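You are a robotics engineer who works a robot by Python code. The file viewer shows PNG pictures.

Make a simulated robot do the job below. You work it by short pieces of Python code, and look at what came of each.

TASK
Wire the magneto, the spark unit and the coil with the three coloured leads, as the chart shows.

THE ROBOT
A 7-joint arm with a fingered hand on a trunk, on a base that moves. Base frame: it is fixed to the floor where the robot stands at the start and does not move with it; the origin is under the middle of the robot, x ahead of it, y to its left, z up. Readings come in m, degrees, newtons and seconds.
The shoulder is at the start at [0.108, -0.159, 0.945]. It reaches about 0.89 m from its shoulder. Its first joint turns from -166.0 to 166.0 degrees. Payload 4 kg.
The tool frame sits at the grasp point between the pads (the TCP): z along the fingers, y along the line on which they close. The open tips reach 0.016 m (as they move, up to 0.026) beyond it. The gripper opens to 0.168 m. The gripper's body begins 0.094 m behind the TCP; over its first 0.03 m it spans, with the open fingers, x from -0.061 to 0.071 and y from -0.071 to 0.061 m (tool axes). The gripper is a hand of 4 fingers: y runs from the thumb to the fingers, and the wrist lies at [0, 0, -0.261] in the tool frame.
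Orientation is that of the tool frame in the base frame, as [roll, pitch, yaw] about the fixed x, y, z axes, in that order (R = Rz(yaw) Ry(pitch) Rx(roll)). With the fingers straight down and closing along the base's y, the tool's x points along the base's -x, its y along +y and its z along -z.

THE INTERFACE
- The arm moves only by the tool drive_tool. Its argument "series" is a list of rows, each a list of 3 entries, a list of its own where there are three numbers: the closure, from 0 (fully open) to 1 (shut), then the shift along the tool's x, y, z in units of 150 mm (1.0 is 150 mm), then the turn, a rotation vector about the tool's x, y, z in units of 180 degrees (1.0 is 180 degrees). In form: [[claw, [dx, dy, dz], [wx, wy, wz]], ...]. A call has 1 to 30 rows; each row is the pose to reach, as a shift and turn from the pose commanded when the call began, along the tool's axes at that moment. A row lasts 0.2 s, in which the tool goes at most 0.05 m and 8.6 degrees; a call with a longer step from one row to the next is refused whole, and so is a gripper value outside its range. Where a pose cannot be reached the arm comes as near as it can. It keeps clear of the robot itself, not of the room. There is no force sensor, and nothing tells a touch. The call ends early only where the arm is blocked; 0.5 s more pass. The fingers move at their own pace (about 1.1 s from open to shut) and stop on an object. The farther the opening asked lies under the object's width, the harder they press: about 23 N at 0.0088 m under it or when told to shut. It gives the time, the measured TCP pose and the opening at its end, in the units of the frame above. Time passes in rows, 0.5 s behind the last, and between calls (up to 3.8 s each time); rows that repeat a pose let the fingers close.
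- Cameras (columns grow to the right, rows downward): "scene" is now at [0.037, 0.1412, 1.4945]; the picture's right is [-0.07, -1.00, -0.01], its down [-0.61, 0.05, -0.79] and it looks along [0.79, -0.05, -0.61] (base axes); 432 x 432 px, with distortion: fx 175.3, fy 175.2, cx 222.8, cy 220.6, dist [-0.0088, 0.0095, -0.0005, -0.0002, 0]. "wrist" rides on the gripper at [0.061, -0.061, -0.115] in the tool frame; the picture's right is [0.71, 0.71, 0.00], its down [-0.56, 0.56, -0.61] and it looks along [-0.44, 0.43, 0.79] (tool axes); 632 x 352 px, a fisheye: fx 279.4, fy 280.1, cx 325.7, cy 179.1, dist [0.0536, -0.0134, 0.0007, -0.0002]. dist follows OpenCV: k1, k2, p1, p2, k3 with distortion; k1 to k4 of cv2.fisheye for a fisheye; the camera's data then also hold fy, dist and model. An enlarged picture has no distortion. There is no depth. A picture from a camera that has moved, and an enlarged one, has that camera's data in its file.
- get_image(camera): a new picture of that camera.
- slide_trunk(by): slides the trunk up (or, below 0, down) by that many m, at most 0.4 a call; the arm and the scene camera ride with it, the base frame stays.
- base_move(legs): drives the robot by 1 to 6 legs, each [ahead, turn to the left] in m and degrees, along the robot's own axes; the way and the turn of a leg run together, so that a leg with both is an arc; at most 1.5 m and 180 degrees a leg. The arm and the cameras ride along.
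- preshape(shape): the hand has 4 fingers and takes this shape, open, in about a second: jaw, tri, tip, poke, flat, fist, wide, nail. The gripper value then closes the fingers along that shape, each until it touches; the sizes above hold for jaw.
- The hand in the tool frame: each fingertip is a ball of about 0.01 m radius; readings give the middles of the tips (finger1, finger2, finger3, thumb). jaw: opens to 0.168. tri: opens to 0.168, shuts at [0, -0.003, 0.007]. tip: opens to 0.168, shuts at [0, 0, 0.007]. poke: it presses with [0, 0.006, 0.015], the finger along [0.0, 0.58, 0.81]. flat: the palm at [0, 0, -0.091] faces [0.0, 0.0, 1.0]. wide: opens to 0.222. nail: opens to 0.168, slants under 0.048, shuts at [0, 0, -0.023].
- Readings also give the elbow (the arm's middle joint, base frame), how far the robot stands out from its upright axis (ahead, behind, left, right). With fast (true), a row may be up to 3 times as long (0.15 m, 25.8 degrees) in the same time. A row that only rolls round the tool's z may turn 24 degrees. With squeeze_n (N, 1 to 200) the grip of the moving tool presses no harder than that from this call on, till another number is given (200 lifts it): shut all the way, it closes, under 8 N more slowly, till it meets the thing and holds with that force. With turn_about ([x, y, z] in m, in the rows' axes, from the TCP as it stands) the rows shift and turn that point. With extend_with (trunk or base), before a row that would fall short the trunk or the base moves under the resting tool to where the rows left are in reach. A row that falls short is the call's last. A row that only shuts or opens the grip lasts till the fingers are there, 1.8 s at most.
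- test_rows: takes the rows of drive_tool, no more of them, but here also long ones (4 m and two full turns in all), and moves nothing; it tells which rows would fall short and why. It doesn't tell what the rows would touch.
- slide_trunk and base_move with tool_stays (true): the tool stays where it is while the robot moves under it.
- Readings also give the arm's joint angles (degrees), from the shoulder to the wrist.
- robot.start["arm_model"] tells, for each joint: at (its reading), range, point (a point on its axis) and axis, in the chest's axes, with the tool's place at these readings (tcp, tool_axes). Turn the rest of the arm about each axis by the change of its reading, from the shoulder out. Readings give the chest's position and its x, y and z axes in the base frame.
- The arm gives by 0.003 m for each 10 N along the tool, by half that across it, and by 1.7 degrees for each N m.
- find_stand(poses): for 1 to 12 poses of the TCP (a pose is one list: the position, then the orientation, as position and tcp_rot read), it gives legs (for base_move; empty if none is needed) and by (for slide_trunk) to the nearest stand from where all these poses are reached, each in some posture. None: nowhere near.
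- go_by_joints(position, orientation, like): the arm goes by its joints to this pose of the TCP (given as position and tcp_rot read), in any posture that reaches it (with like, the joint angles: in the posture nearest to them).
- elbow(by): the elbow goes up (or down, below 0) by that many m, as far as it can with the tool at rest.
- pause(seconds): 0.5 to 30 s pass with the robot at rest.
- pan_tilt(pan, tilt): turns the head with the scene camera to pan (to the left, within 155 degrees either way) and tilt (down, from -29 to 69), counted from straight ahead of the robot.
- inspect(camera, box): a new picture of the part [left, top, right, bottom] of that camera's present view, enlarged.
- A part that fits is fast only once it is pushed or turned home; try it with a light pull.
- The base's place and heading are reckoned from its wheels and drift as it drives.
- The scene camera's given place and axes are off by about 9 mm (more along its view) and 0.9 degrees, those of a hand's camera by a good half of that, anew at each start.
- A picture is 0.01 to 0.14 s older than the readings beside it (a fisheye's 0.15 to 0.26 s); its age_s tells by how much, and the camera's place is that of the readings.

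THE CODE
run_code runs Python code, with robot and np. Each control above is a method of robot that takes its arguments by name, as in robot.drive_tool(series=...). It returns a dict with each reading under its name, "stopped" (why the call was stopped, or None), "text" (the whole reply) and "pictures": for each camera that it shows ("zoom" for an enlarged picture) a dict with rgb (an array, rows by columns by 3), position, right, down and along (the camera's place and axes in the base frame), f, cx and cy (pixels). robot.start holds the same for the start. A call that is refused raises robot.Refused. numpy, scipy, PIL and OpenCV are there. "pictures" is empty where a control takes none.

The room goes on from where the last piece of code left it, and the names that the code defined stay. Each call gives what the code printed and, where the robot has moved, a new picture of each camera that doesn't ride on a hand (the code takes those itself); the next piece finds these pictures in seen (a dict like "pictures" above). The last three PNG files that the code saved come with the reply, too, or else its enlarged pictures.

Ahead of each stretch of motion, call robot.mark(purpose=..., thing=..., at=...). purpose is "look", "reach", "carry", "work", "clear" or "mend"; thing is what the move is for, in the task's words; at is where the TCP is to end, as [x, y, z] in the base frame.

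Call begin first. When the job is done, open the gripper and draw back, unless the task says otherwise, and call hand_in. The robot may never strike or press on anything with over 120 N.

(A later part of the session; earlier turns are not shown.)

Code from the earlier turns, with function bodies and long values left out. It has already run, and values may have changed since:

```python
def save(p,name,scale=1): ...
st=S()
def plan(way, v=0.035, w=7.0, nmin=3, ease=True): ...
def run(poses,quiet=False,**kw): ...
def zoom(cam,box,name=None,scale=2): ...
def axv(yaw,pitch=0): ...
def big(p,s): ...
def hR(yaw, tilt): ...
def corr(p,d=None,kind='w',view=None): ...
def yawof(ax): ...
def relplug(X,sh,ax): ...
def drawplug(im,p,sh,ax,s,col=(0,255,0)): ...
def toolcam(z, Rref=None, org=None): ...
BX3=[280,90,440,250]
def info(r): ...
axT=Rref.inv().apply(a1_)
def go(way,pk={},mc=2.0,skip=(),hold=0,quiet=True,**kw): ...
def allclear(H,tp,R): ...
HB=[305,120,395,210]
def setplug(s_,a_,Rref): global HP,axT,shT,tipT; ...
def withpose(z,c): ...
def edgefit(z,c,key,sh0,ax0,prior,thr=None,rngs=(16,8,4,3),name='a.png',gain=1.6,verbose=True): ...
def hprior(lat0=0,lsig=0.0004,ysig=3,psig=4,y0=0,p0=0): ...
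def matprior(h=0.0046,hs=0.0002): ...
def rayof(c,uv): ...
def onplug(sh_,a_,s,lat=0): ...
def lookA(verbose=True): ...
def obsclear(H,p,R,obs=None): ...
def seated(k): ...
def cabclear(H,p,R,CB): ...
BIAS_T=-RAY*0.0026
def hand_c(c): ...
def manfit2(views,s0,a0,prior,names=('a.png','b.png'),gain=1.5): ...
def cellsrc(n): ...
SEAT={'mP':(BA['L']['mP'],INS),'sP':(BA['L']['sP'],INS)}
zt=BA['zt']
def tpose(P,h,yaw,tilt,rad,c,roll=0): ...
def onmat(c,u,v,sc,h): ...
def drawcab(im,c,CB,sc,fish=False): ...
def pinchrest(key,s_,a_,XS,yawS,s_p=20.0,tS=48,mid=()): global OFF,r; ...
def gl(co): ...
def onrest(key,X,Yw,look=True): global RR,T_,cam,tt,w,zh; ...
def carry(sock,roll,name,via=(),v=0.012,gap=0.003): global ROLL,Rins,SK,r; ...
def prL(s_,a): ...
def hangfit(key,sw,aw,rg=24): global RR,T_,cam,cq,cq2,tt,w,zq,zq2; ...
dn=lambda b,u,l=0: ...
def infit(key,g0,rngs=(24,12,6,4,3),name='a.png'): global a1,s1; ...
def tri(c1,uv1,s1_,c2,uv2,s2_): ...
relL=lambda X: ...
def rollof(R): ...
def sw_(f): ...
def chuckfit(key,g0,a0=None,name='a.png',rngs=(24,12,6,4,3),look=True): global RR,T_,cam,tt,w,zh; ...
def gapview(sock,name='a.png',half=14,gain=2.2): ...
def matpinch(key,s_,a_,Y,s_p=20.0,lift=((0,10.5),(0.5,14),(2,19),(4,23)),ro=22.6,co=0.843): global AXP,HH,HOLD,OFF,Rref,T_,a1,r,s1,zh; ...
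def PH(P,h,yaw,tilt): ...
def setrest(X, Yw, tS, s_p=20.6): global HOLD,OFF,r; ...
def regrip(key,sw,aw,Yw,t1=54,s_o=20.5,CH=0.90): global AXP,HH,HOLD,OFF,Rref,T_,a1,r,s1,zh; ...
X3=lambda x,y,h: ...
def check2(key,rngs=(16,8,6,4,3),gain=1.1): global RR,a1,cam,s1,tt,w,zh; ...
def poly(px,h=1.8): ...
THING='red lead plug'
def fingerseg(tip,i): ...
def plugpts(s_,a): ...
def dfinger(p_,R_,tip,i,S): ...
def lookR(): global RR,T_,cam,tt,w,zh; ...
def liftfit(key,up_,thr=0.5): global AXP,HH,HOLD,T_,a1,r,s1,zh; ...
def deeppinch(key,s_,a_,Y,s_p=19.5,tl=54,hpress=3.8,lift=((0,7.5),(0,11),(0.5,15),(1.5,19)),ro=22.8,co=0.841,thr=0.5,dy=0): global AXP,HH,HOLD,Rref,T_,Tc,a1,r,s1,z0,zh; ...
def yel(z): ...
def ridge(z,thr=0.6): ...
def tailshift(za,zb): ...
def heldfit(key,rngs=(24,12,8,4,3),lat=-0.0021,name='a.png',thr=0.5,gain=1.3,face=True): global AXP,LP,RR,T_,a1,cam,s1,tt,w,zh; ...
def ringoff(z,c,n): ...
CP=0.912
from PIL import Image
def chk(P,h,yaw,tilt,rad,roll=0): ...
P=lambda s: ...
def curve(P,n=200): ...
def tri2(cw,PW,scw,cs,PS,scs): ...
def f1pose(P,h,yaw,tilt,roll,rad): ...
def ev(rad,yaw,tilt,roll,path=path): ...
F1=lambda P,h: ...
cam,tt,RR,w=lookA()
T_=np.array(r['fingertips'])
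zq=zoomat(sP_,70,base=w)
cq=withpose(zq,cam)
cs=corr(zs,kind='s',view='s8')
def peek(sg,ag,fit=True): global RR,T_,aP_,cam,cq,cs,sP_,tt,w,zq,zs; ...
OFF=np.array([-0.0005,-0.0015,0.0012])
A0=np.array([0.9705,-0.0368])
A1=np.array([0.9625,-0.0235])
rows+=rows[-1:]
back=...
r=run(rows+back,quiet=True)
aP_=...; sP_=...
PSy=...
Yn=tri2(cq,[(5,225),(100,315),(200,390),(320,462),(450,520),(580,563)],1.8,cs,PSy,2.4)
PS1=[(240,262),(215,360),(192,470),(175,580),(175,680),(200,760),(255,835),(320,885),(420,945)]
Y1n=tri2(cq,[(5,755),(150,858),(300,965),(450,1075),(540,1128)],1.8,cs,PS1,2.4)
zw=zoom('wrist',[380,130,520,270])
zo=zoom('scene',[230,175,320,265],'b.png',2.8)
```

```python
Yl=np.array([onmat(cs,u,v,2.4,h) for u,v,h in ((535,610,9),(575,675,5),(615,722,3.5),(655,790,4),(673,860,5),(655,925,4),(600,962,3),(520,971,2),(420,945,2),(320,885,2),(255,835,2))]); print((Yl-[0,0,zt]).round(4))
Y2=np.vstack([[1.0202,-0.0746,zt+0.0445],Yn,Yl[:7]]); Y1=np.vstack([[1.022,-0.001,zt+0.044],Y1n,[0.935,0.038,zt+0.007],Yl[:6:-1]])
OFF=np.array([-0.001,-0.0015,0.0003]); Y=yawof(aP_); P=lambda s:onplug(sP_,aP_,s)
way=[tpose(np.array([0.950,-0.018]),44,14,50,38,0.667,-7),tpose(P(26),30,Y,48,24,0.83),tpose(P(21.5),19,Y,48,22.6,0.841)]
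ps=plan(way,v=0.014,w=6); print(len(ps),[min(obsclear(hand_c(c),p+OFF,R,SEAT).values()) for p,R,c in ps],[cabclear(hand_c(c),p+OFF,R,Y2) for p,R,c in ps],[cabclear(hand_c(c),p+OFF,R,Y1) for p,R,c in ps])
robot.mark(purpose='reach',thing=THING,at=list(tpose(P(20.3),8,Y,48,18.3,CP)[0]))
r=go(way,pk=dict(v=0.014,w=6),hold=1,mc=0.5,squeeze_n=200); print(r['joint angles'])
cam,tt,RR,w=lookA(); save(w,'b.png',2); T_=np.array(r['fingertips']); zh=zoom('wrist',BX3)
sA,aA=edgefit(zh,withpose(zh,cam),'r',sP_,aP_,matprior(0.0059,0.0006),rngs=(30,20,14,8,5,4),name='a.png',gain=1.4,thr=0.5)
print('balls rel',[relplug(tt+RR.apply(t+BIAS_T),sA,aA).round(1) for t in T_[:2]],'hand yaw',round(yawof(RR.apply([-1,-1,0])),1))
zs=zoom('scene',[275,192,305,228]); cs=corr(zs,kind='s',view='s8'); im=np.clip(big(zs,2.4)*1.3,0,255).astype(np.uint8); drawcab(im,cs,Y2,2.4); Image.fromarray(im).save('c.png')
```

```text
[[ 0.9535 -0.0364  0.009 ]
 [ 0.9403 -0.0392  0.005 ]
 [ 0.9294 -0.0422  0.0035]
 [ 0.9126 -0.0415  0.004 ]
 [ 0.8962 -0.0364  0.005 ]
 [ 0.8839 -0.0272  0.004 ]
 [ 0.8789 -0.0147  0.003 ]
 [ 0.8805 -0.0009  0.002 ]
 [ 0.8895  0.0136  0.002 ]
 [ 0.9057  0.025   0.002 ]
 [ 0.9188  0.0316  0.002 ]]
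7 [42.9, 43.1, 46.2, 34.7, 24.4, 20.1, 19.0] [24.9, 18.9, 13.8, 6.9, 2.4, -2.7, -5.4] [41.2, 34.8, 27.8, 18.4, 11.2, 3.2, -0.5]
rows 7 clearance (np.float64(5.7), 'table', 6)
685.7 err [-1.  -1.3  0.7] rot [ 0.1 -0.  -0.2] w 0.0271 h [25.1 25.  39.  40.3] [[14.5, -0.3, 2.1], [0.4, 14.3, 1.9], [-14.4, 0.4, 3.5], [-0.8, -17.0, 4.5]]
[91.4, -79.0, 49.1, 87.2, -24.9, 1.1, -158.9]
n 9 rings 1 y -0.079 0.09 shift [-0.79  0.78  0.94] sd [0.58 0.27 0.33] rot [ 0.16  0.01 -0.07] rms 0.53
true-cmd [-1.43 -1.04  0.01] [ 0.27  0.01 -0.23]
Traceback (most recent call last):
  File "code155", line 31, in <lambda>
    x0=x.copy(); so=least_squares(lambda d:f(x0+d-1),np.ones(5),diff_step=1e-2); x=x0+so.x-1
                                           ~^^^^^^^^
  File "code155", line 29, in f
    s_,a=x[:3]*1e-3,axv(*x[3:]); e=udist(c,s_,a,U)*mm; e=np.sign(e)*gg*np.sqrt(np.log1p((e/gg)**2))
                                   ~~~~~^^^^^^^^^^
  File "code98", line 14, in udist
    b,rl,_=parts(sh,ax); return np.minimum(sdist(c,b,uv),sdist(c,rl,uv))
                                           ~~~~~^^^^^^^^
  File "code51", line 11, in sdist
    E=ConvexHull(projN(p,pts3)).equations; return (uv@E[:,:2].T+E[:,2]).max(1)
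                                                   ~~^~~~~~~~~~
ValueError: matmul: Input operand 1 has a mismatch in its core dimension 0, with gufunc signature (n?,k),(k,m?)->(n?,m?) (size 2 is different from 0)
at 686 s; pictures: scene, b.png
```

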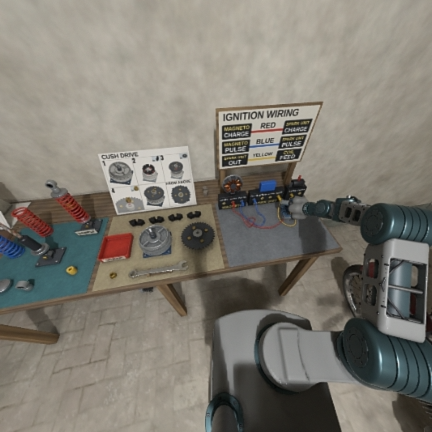

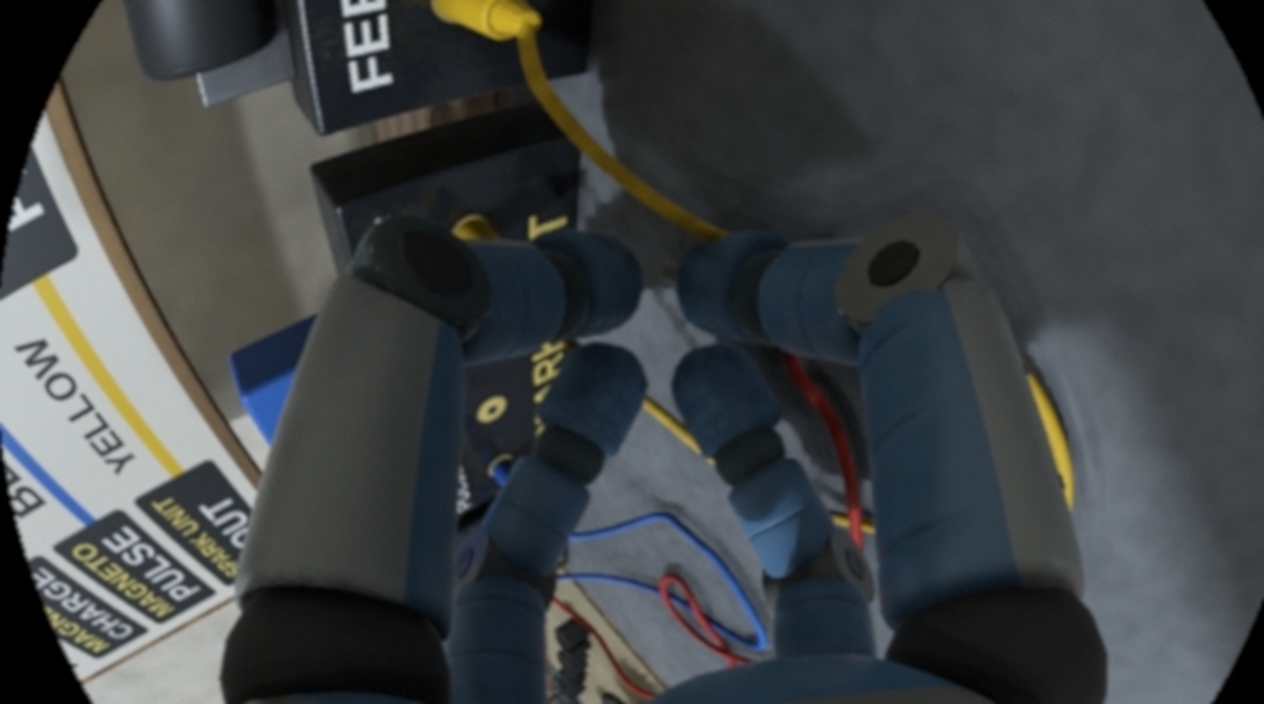

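```python
OFF=np.array([-0.0012,-0.0012,0.0003])
r=run([tpose(P(21.5),20,Y,48,26,0.805),tpose(P(21.5),18.5,Y,48,26,0.805),tpose(P(21.5),17,Y,48,26,0.805)],quiet=True,squeeze_n=200); info(r)
cam,tt,RR,w=lookA(); save(w,'b.png',2); T_=np.array(r['fingertips']); zh=zoom('wrist',BX3); save(zh,'a.png',1.8)
zs=zoom('scene',[275,192,305,228]); cs=corr(zs,kind='s',view='s8'); im=np.clip(big(zs,2.4)*1.3,0,255).astype(np.uint8); drawcab(im,cs,Y2,2.4); Image.fromarray(im).save('c.png')
print('balls rel (old fit)',[relplug(tt+RR.apply(t+BIAS_T),sP_,aP_).round(1) for t in T_[:2]])
try:
    sA,aA=edgefit(zh,withpose(zh,cam),'r',sP_,aP_,matprior(0.0059,0.0006),rngs=(30,20,14,8,5,4),name='a.png',gain=1.4,thr=0.5)
    print('balls rel',[relplug(tt+RR.apply(t+BIAS_T),sA,aA).round(1) for t in T_[:2]],'hand yaw',round(yawof(RR.apply([-1,-1,0])),1))
except Exception as ex: print('no fit')
```

```text
686.7 err [-0.8 -2.4  0.9] rot [ 0.1 -0.  -0.2] w 0.0323 h [15.1 15.6 43.3 43.8] [[26.1, 0.6, 7.2], [-0.6, 26.1, 7.6], [-25.1, -1.0, 6.6], [-0.4, -26.0, 6.1]]
n 9 rings 1 y -0.073 0.117 shift [ 0.99 -0.2   1.37] sd [0.58 0.27 0.34] rot [-0.04 -0.02 -0.  ] rms 0.53
true-cmd [-0.62 -0.38  1.13] [ 0.31 -0.   -0.17]
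balls rel (old fit) [array([ 20.6, -17.2,  11. ]), array([19.7, 19.7, 11.6])]
sh [992.21  -6.05 809.1 ] yaw,pitch [11. -0.] sd [0.26 0.38 0.37 0.42 0.29] n 49 rms 0.1 tip [1005.36   -3.5   809.09] s23 [969.63 -10.42 809.12]
balls rel [array([ 20.6, -17. ,  11. ]), array([19.1, 19.9, 11.5])] hand yaw 9.7
at 687 s; pictures: scene, b.png, c.png, a.png
```

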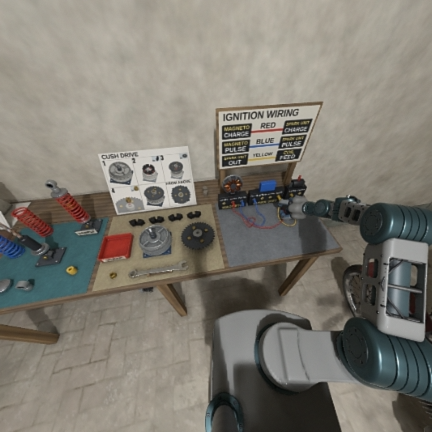

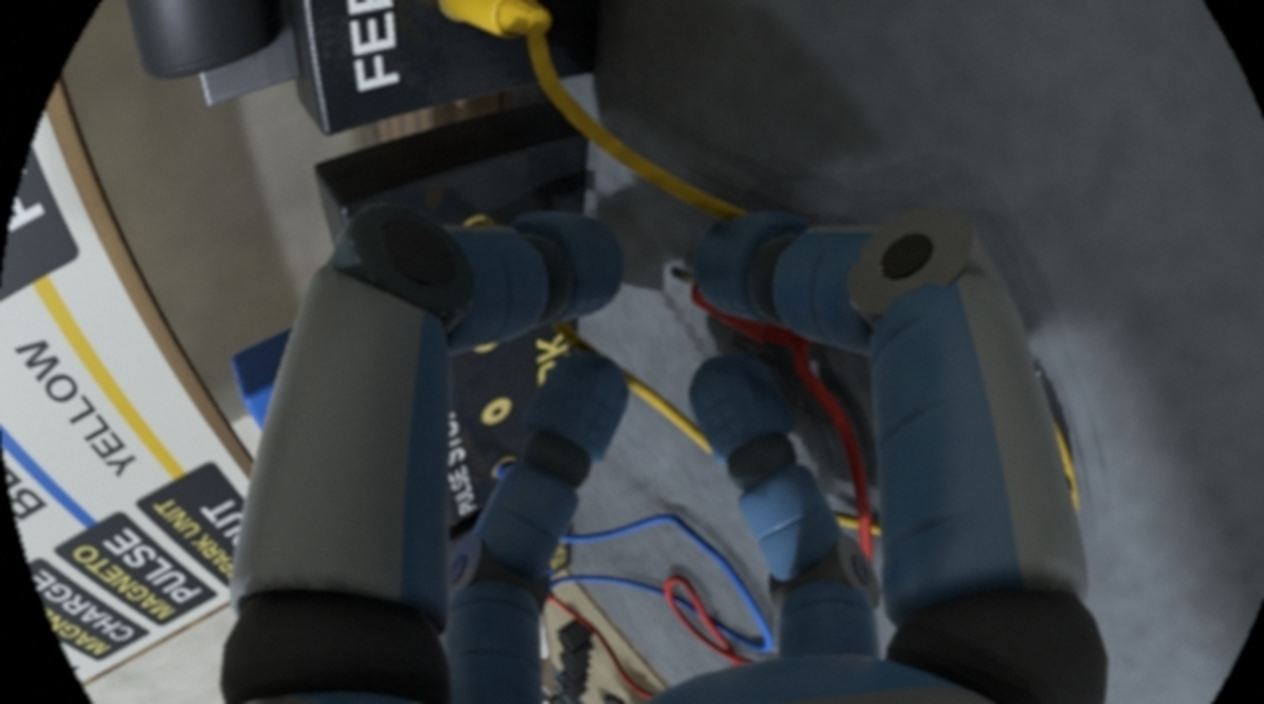

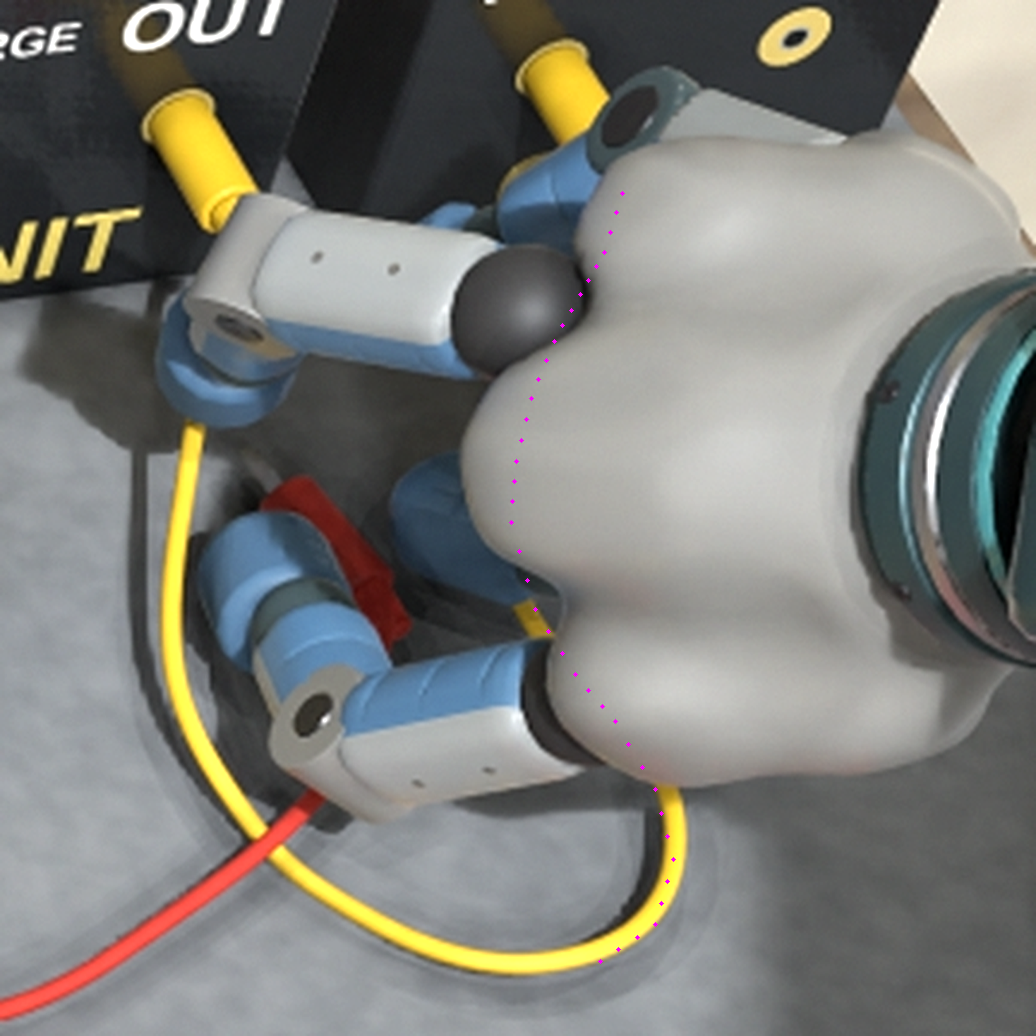

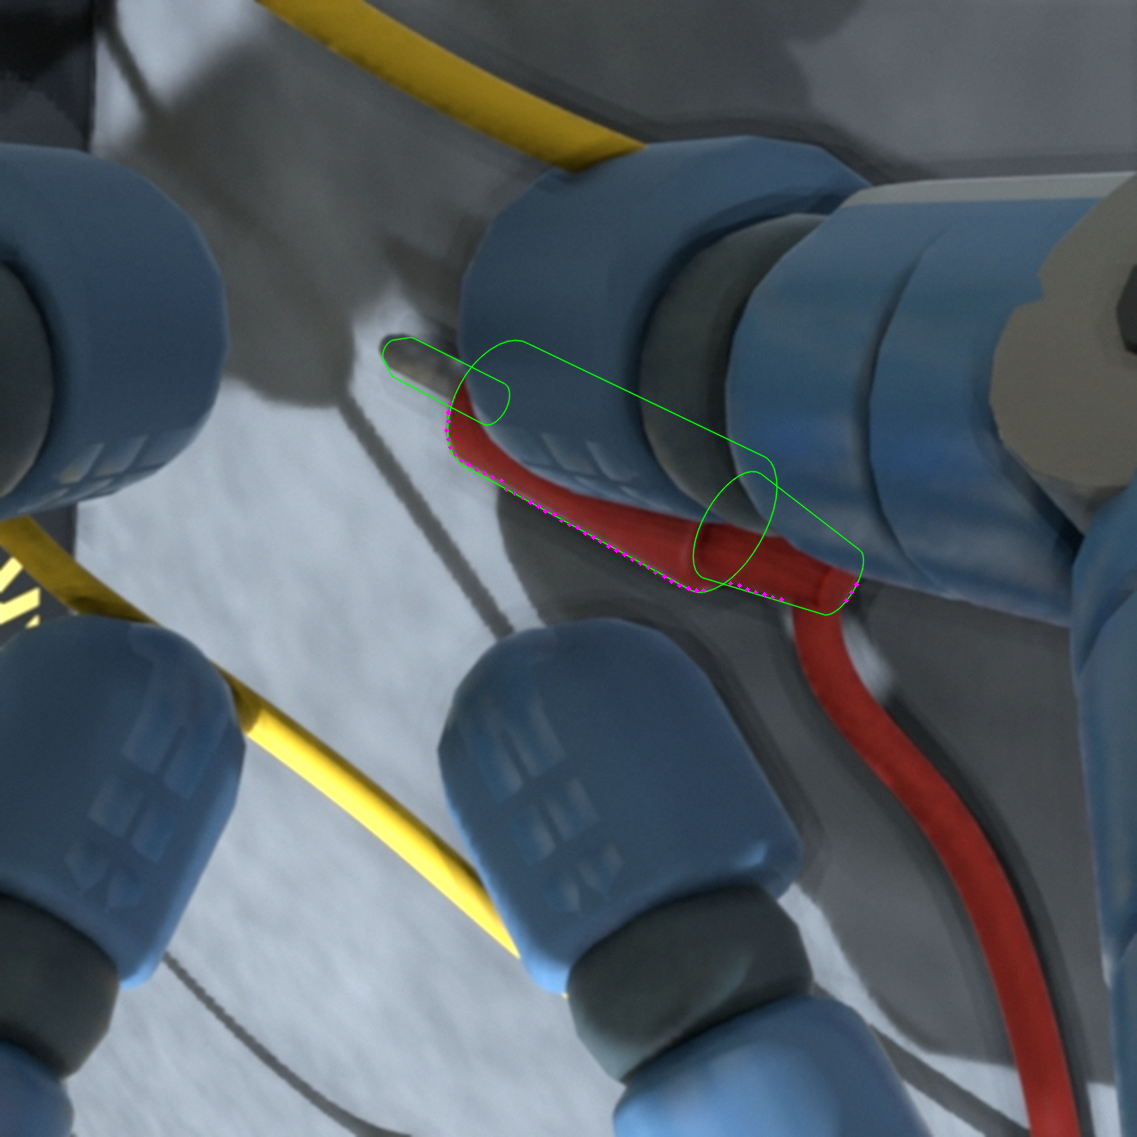

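```python
OFF=np.array([-0.0006,-0.0002,0.0012]); Y=10.6; P=lambda s:onplug(sA,aA,s)
rows=[tpose(P(20.6),14,Y,47,24,0.825),tpose(P(20.4),11.5,Y,46,22.6,0.841),tpose(P(20.3),10.0,Y,46,22.6,0.841)]
cl=[tpose(P(20.0),9.7,Y,46,20,0.916),tpose(P(19.7),9.6,Y,46,18.3,0.916)]
r=run(rows,quiet=True,squeeze_n=200); info(r)
r=run(cl,quiet=True,squeeze_n=4); info(r); z0=zoom('wrist',HB); Tc=np.array(r['fingertips'])
Rref=hR(0,46); LPc=Rref.apply(Tc[:2].mean(0)+BIAS_T)
s1,a1=edgefit(z0,toolcam(z0,Rref),'r',LPc+np.array([20,0,-4.4])*1e-3,axv(0,0),hprior(LPc[1]-0.0004,0.0004,3,1,0,0),name='b.png',rngs=(30,16,8,4,3),gain=1.4,thr=0.5)
o_=relplug(LPc,s1,a1); print('at closing s,lat,o',o_.round(1)); assert o_[2]<5.8 and Tc[:2,2].min()>0.005
way=[tpose(np.array([0.955,-0.011]),10.4,1,46,18.1,0.916),tpose(np.array([0.936,-0.014]),10.5,-16,46,18.1,0.916)]
ps=plan(way,v=0.007,w=5); print(len(ps))
robot.mark(purpose='carry',thing=THING+', toward the yellow cable, to grip it at its middle',at=list(ps[-1][0]))
r=run(ps,quiet=True,squeeze_n=4); info(r)
cam,tt,RR,w=lookA(); save(w,'b.png',2); T_=np.array(r['fingertips']); zh=zoom('wrist',HB); LP=Rref.apply(T_[:2].mean(0)+BIAS_T)
zs=zoom('scene',[275,192,305,228]); cs=corr(zs,kind='s',view='s8'); im=np.clip(big(zs,2.4)*1.3,0,255).astype(np.uint8); drawcab(im,cs,Y2,2.4); Image.fromarray(im).save('c.png')
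s1,a1=edgefit(zh,toolcam(zh,Rref),'r',s1,a1,hprior(LP[1]-0.0004,0.0004,4,1,0,0),name='a.png',rngs=(30,16,8,4,3),gain=1.4,thr=0.5); print('s,lat,o',relplug(LP,s1,a1).round(1))
```

```text
688.0 err [-1.3 -1.4  1.6] rot [-0.2 -0.2 -0.4] w 0.0249 h [ 9.3  9.3 32.  31. ] [[21.2, -0.2, 7.0], [0.8, 20.9, 6.3], [-22.1, -0.2, 6.0], [0.0, -21.4, 6.9]]
689.0 err [-1.4 -0.8  3.8] rot [-0.2 -0.2 -0.3] w 0.013 h [10.  10.  28.  27.1] [[18.0, 0.5, 7.3], [-0.3, 18.3, 7.5], [-16.8, 0.3, 6.9], [0.6, -15.8, 7.4]]
sh [ 14.87  -1.41 -17.67] yaw,pitch [0.4 0.7] sd [0.28 0.23 0.24 0.45 0.51] n 89 rms 0.049 tip [ 28.27  -1.33 -17.51] s23 [ -8.13  -1.56 -17.93]
at closing s,lat,o [19.8  0.4  4.9]
8
691.1 err [0.2 0.1 1.8] rot [ 0.1 -0.2 -0.2] w 0.0128 h [ 9.9 10.3 26.7 25.8] [[17.3, 0.3, 6.2], [0.4, 16.4, 6.3], [-16.3, 0.1, 6.9], [0.6, -15.8, 7.4]]
n 26 rings 1 y -0.139 0.232 shift [ 0.02 -0.04 -0.65] sd [0.31 0.26 0.48] rot [ 0.01 -0.01  0.11] rms 0.6
true-cmd [-0.14 -0.88  1.59] [ 0.26 -0.2   0.05]
sh [ 15.31  -2.15 -16.68] yaw,pitch [0.2 0.2] sd [0.3  0.25 0.27 0.47 0.56] n 48 rms 0.046 tip [ 28.71  -2.1  -16.64] s23 [ -7.69  -2.25 -16.75]
s,lat,o [20.6  0.4  5.2]
at 691 s; pictures: scene, b.png, c.png, a.png
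```

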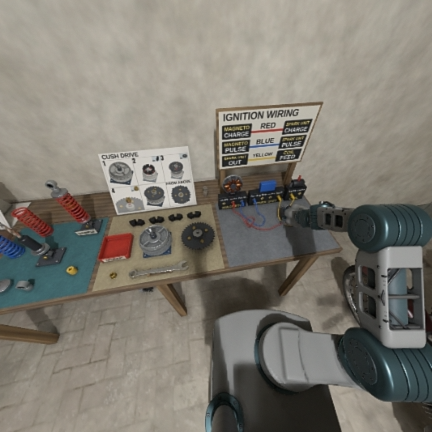

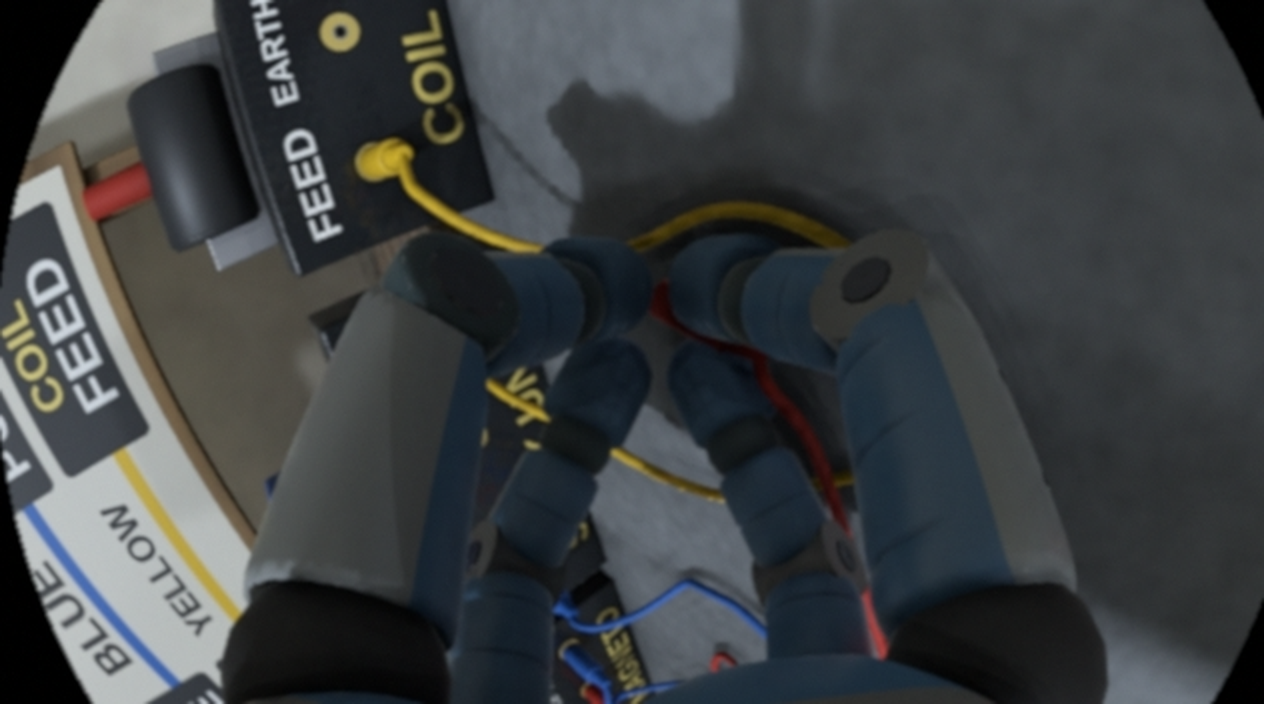

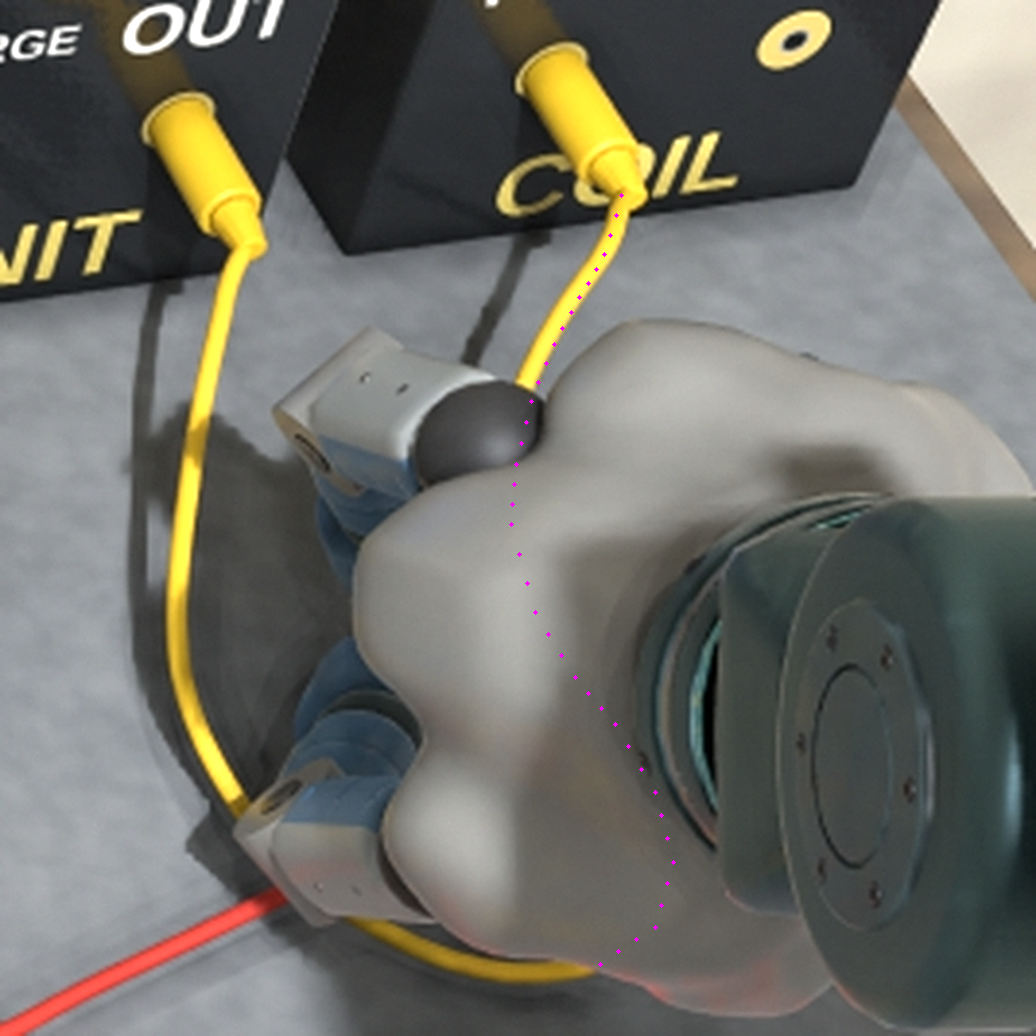

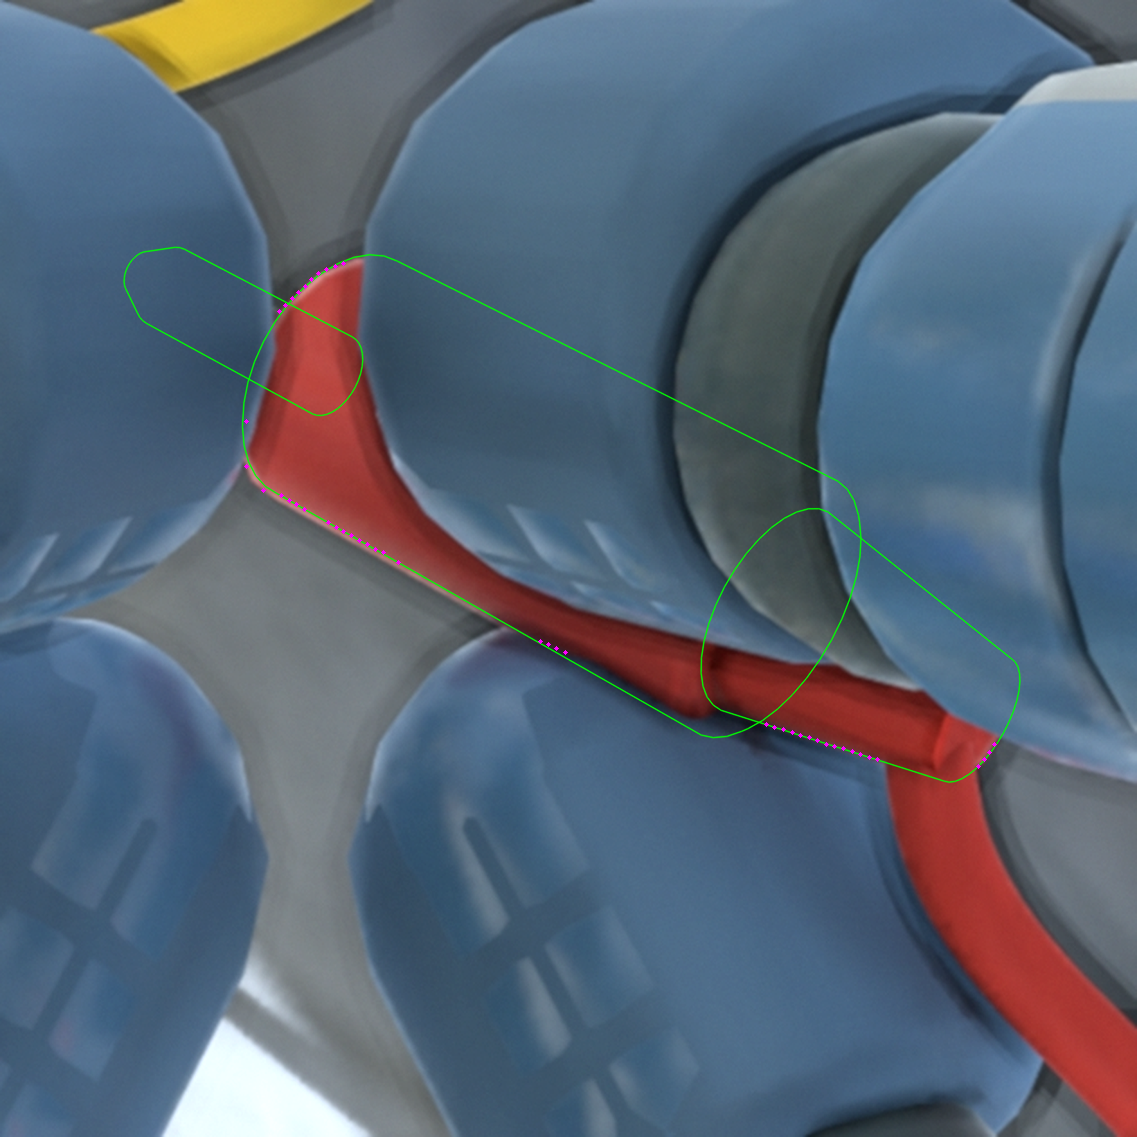

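```python
setplug(s1,a1,Rref); sA=tt+RR.apply(shT); aA=RR.apply(axT); print(sA,yawof(aA),(sA[2]-zt)*1e3); aA=axv(yawof(aA),0)
zy=zoom('wrist',[290,50,450,210]); cy=withpose(zy,cam); im=np.clip(big(zy,1.8)*1.5,0,255).astype(np.uint8); drawcab(im,cy,Y2,1.8); Image.fromarray(im).save('a.png')
D1=ridge(zy,0.5)
for u in range(120,560,40):
    col=D1[100:320,u]; v=100+col.argmax(); wd=2*col.max()
    if wd>8:
        d=0.0036*cy['f']/wd; dd=rayof(cy,np.array([u,v],float)); X=cy['position']+dd/(dd@cy['along'])*d
        print((u,v),round(wd,1),'by width h',round((X[2]-zt)*1e3,1),[(cy['position']+dd*((zt+h*1e-3-cy['position'][2])/dd[2]))[:2].round(4) for h in (2,5,8)])
```

```text
[ 0.9564 -0.0209  0.8095] -15.704663588987994 6.319004398603556
(120, np.int64(311)) 23.2 by width h 5.7 [array([ 0.9656, -0.0348]), array([ 0.9618, -0.036 ]), array([ 0.9581, -0.0373])]
(160, np.int64(290)) 23.6 by width h 1.2 [array([ 0.9551, -0.0388]), array([ 0.9516, -0.0399]), array([ 0.9482, -0.041 ])]
(200, np.int64(268)) 24.8 by width h 0.4 [array([ 0.9457, -0.0425]), array([ 0.9425, -0.0434]), array([ 0.9394, -0.0444])]
(240, np.int64(253)) 26.1 by width h 0.4 [array([ 0.9375, -0.0448]), array([ 0.9346, -0.0457]), array([ 0.9317, -0.0466])]
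(280, np.int64(247)) 27.2 by width h 0.6 [array([ 0.9302, -0.0457]), array([ 0.9276, -0.0466]), array([ 0.9249, -0.0475])]
(320, np.int64(248)) 29.1 by width h 3.5 [array([ 0.9237, -0.0457]), array([ 0.9212, -0.0466]), array([ 0.9188, -0.0475])]
(360, np.int64(256)) 30.7 by width h 5.4 [array([ 0.9177, -0.0448]), array([ 0.9154, -0.0457]), array([ 0.9132, -0.0467])]
(400, np.int64(268)) 32.1 by width h 6.9 [array([ 0.9122, -0.0435]), array([ 0.91  , -0.0445]), array([ 0.9079, -0.0454])]
(440, np.int64(286)) 33.8 by width h 9.3 [array([ 0.907 , -0.0416]), array([ 0.905 , -0.0426]), array([ 0.903 , -0.0436])]
(480, np.int64(302)) 23.5 by width h -33.7 [array([ 0.902, -0.04 ]), array([ 0.9002, -0.041 ]), array([ 0.8984, -0.0421])]
at 691 s; pictures: a.png
```

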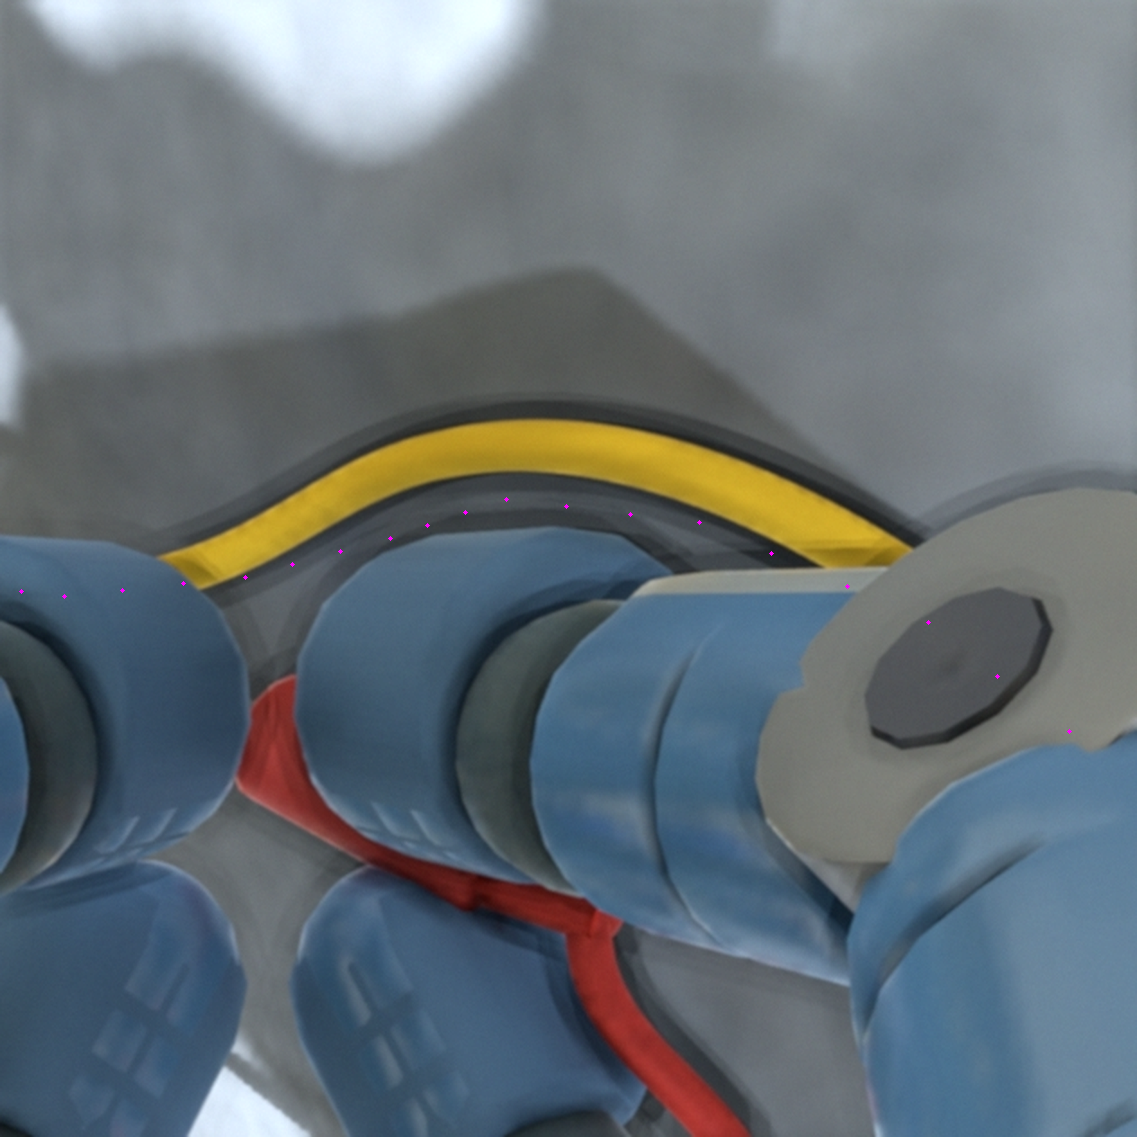

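```python
Y2=np.vstack([Y2[:7],np.array([[0.958,-0.0373,8],[0.951,-0.040,5],[0.944,-0.043,3],[0.937,-0.045,2.3],[0.929,-0.046,3],[0.922,-0.0463,4],[0.915,-0.0457,5],[0.909,-0.045,6],[0.903,-0.0435,7],[0.889,-0.033,5]])*[1,1,1e-3]+[0,0,zt]])
e=tt-st.p; OFF=np.array([e[0]-0.0004,e[1],0.0002])
robot.mark(purpose='reach',thing=THING+', a deeper pinch for lifting',at=list(tpose(onplug(sA,aA,20.3),8,-16,47,18.3,CP)[0]))
up_=deeppinch('r',sA,aA,-16,s_p=20.3,tl=47,hpress=4.3,lift=((0,7.5),(0,11),(0.5,15.5),(1.5,19.5)))
liftfit('r',up_); zhA=zh
```

```text
(np.float64(81.2), 'sp', 0)
692.6 err [-2.5 -1.4  2.6] rot [ 0.2  0.1 -0.2] w 0.0267 h [ 9.4  9.1 31.4 30.8] [[20.4, -0.7, 6.2], [0.2, 20.8, 5.7], [-23.1, 0.0, 6.4], [0.1, -22.1, 6.3]]
693.5 err [-2.  -1.4  6.9] rot [ 0.3 -0.4 -0.1] w 0.0162 h [ 9.8 10.7 28.2 27.1] [[16.2, 1.1, 6.5], [-0.2, 17.1, 5.7], [-13.8, 0.0, 3.5], [0.1, -13.7, 4.8]]
sh [ 15.42  -0.77 -16.57] yaw,pitch [0.9 0.5] sd [0.28 0.28 0.31 0.5  0.59] n 47 rms 0.038 tip [ 28.81  -0.56 -16.46] s23 [ -7.58  -1.15 -16.77]
at closing s,lat,o [20.5  0.4  5.2]
694.9 err [-1.7 -1.8  0.3] rot [0.2 0.1 0. ] w 0.0149 h [18.5 18.3 36.6 35.1] [[16.2, 1.1, 6.5], [0.4, 17.2, 6.7], [-17.5, -0.1, 6.4], [-0.1, -15.9, 7.3]]
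Traceback (most recent call last):
  File "code155", line 31, in <lambda>
    x0=x.copy(); so=least_squares(lambda d:f(x0+d-1),np.ones(5),diff_step=1e-2); x=x0+so.x-1
                                           ~^^^^^^^^
  File "code155", line 29, in f
    s_,a=x[:3]*1e-3,axv(*x[3:]); e=udist(c,s_,a,U)*mm; e=np.sign(e)*gg*np.sqrt(np.log1p((e/gg)**2))
                                   ~~~~~^^^^^^^^^^
  File "code98", line 14, in udist
    b,rl,_=parts(sh,ax); return np.minimum(sdist(c,b,uv),sdist(c,rl,uv))
                                           ~~~~~^^^^^^^^
  File "code51", line 11, in sdist
    E=ConvexHull(projN(p,pts3)).equations; return (uv@E[:,:2].T+E[:,2]).max(1)
                                                   ~~^~~~~~~~~~
ValueError: matmul: Input operand 1 has a mismatch in its core dimension 0, with gufunc signature (n?,k),(k,m?)->(n?,m?) (size 2 is different from 0)
at 695 s; pictures: scene, b.png
```

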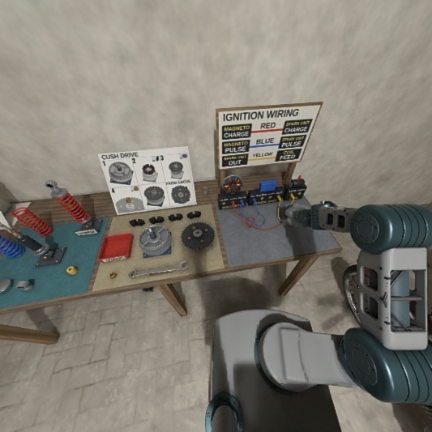

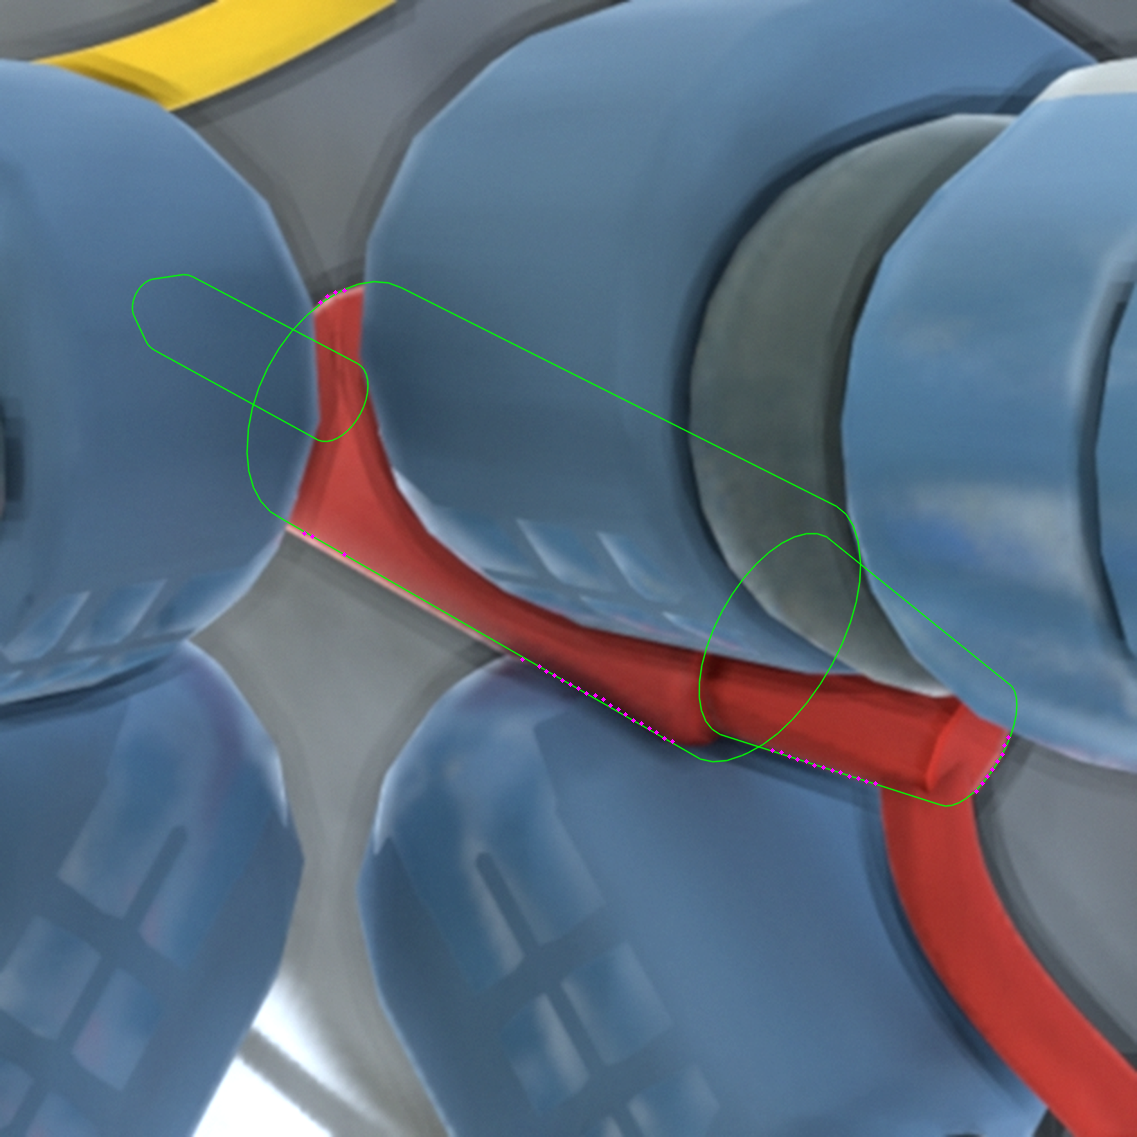

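```python
HOLD=None
cam,tt,RR,w=lookA(); save(w,'b.png',2); T_=np.array(r['fingertips'])
zy=zoom('wrist',[290,70,470,250]); cy=withpose(zy,cam); im=np.clip(big(zy,1.8)*1.5,0,255).astype(np.uint8); drawcab(im,cy,Y2,1.8); drawplug(im,cy,sA,aA,1.8); Image.fromarray(im).save('a.png')
zs=zoom('scene',[275,192,305,228]); cs=corr(zs,kind='s',view='s8'); im=np.clip(big(zs,2.4)*1.3,0,255).astype(np.uint8); drawcab(im,cs,Y2,2.4); Image.fromarray(im).save('c.png')
print(r['joint angles'],[ (tt+RR.apply(t+BIAS_T)-[0,0,zt]).round(4) for t in T_[:2]])
```

```text
n 26 rings 2 y -0.139 0.232 shift [-1.26 -0.6   1.22] sd [0.29 0.25 0.48] rot [ 0.05 -0.02  0.07] rms 0.62
true-cmd [-1.41 -1.06 -0.34] [ 0.31  0.14 -0.02]
[94.8, -96.4, 40.9, 101.5, 4.2, -9.1, -130.2] [array([ 0.932 , -0.0256,  0.0194]), array([ 0.9383, -0.0039,  0.0192])]
at 695 s; pictures: b.png, a.png, c.png
```

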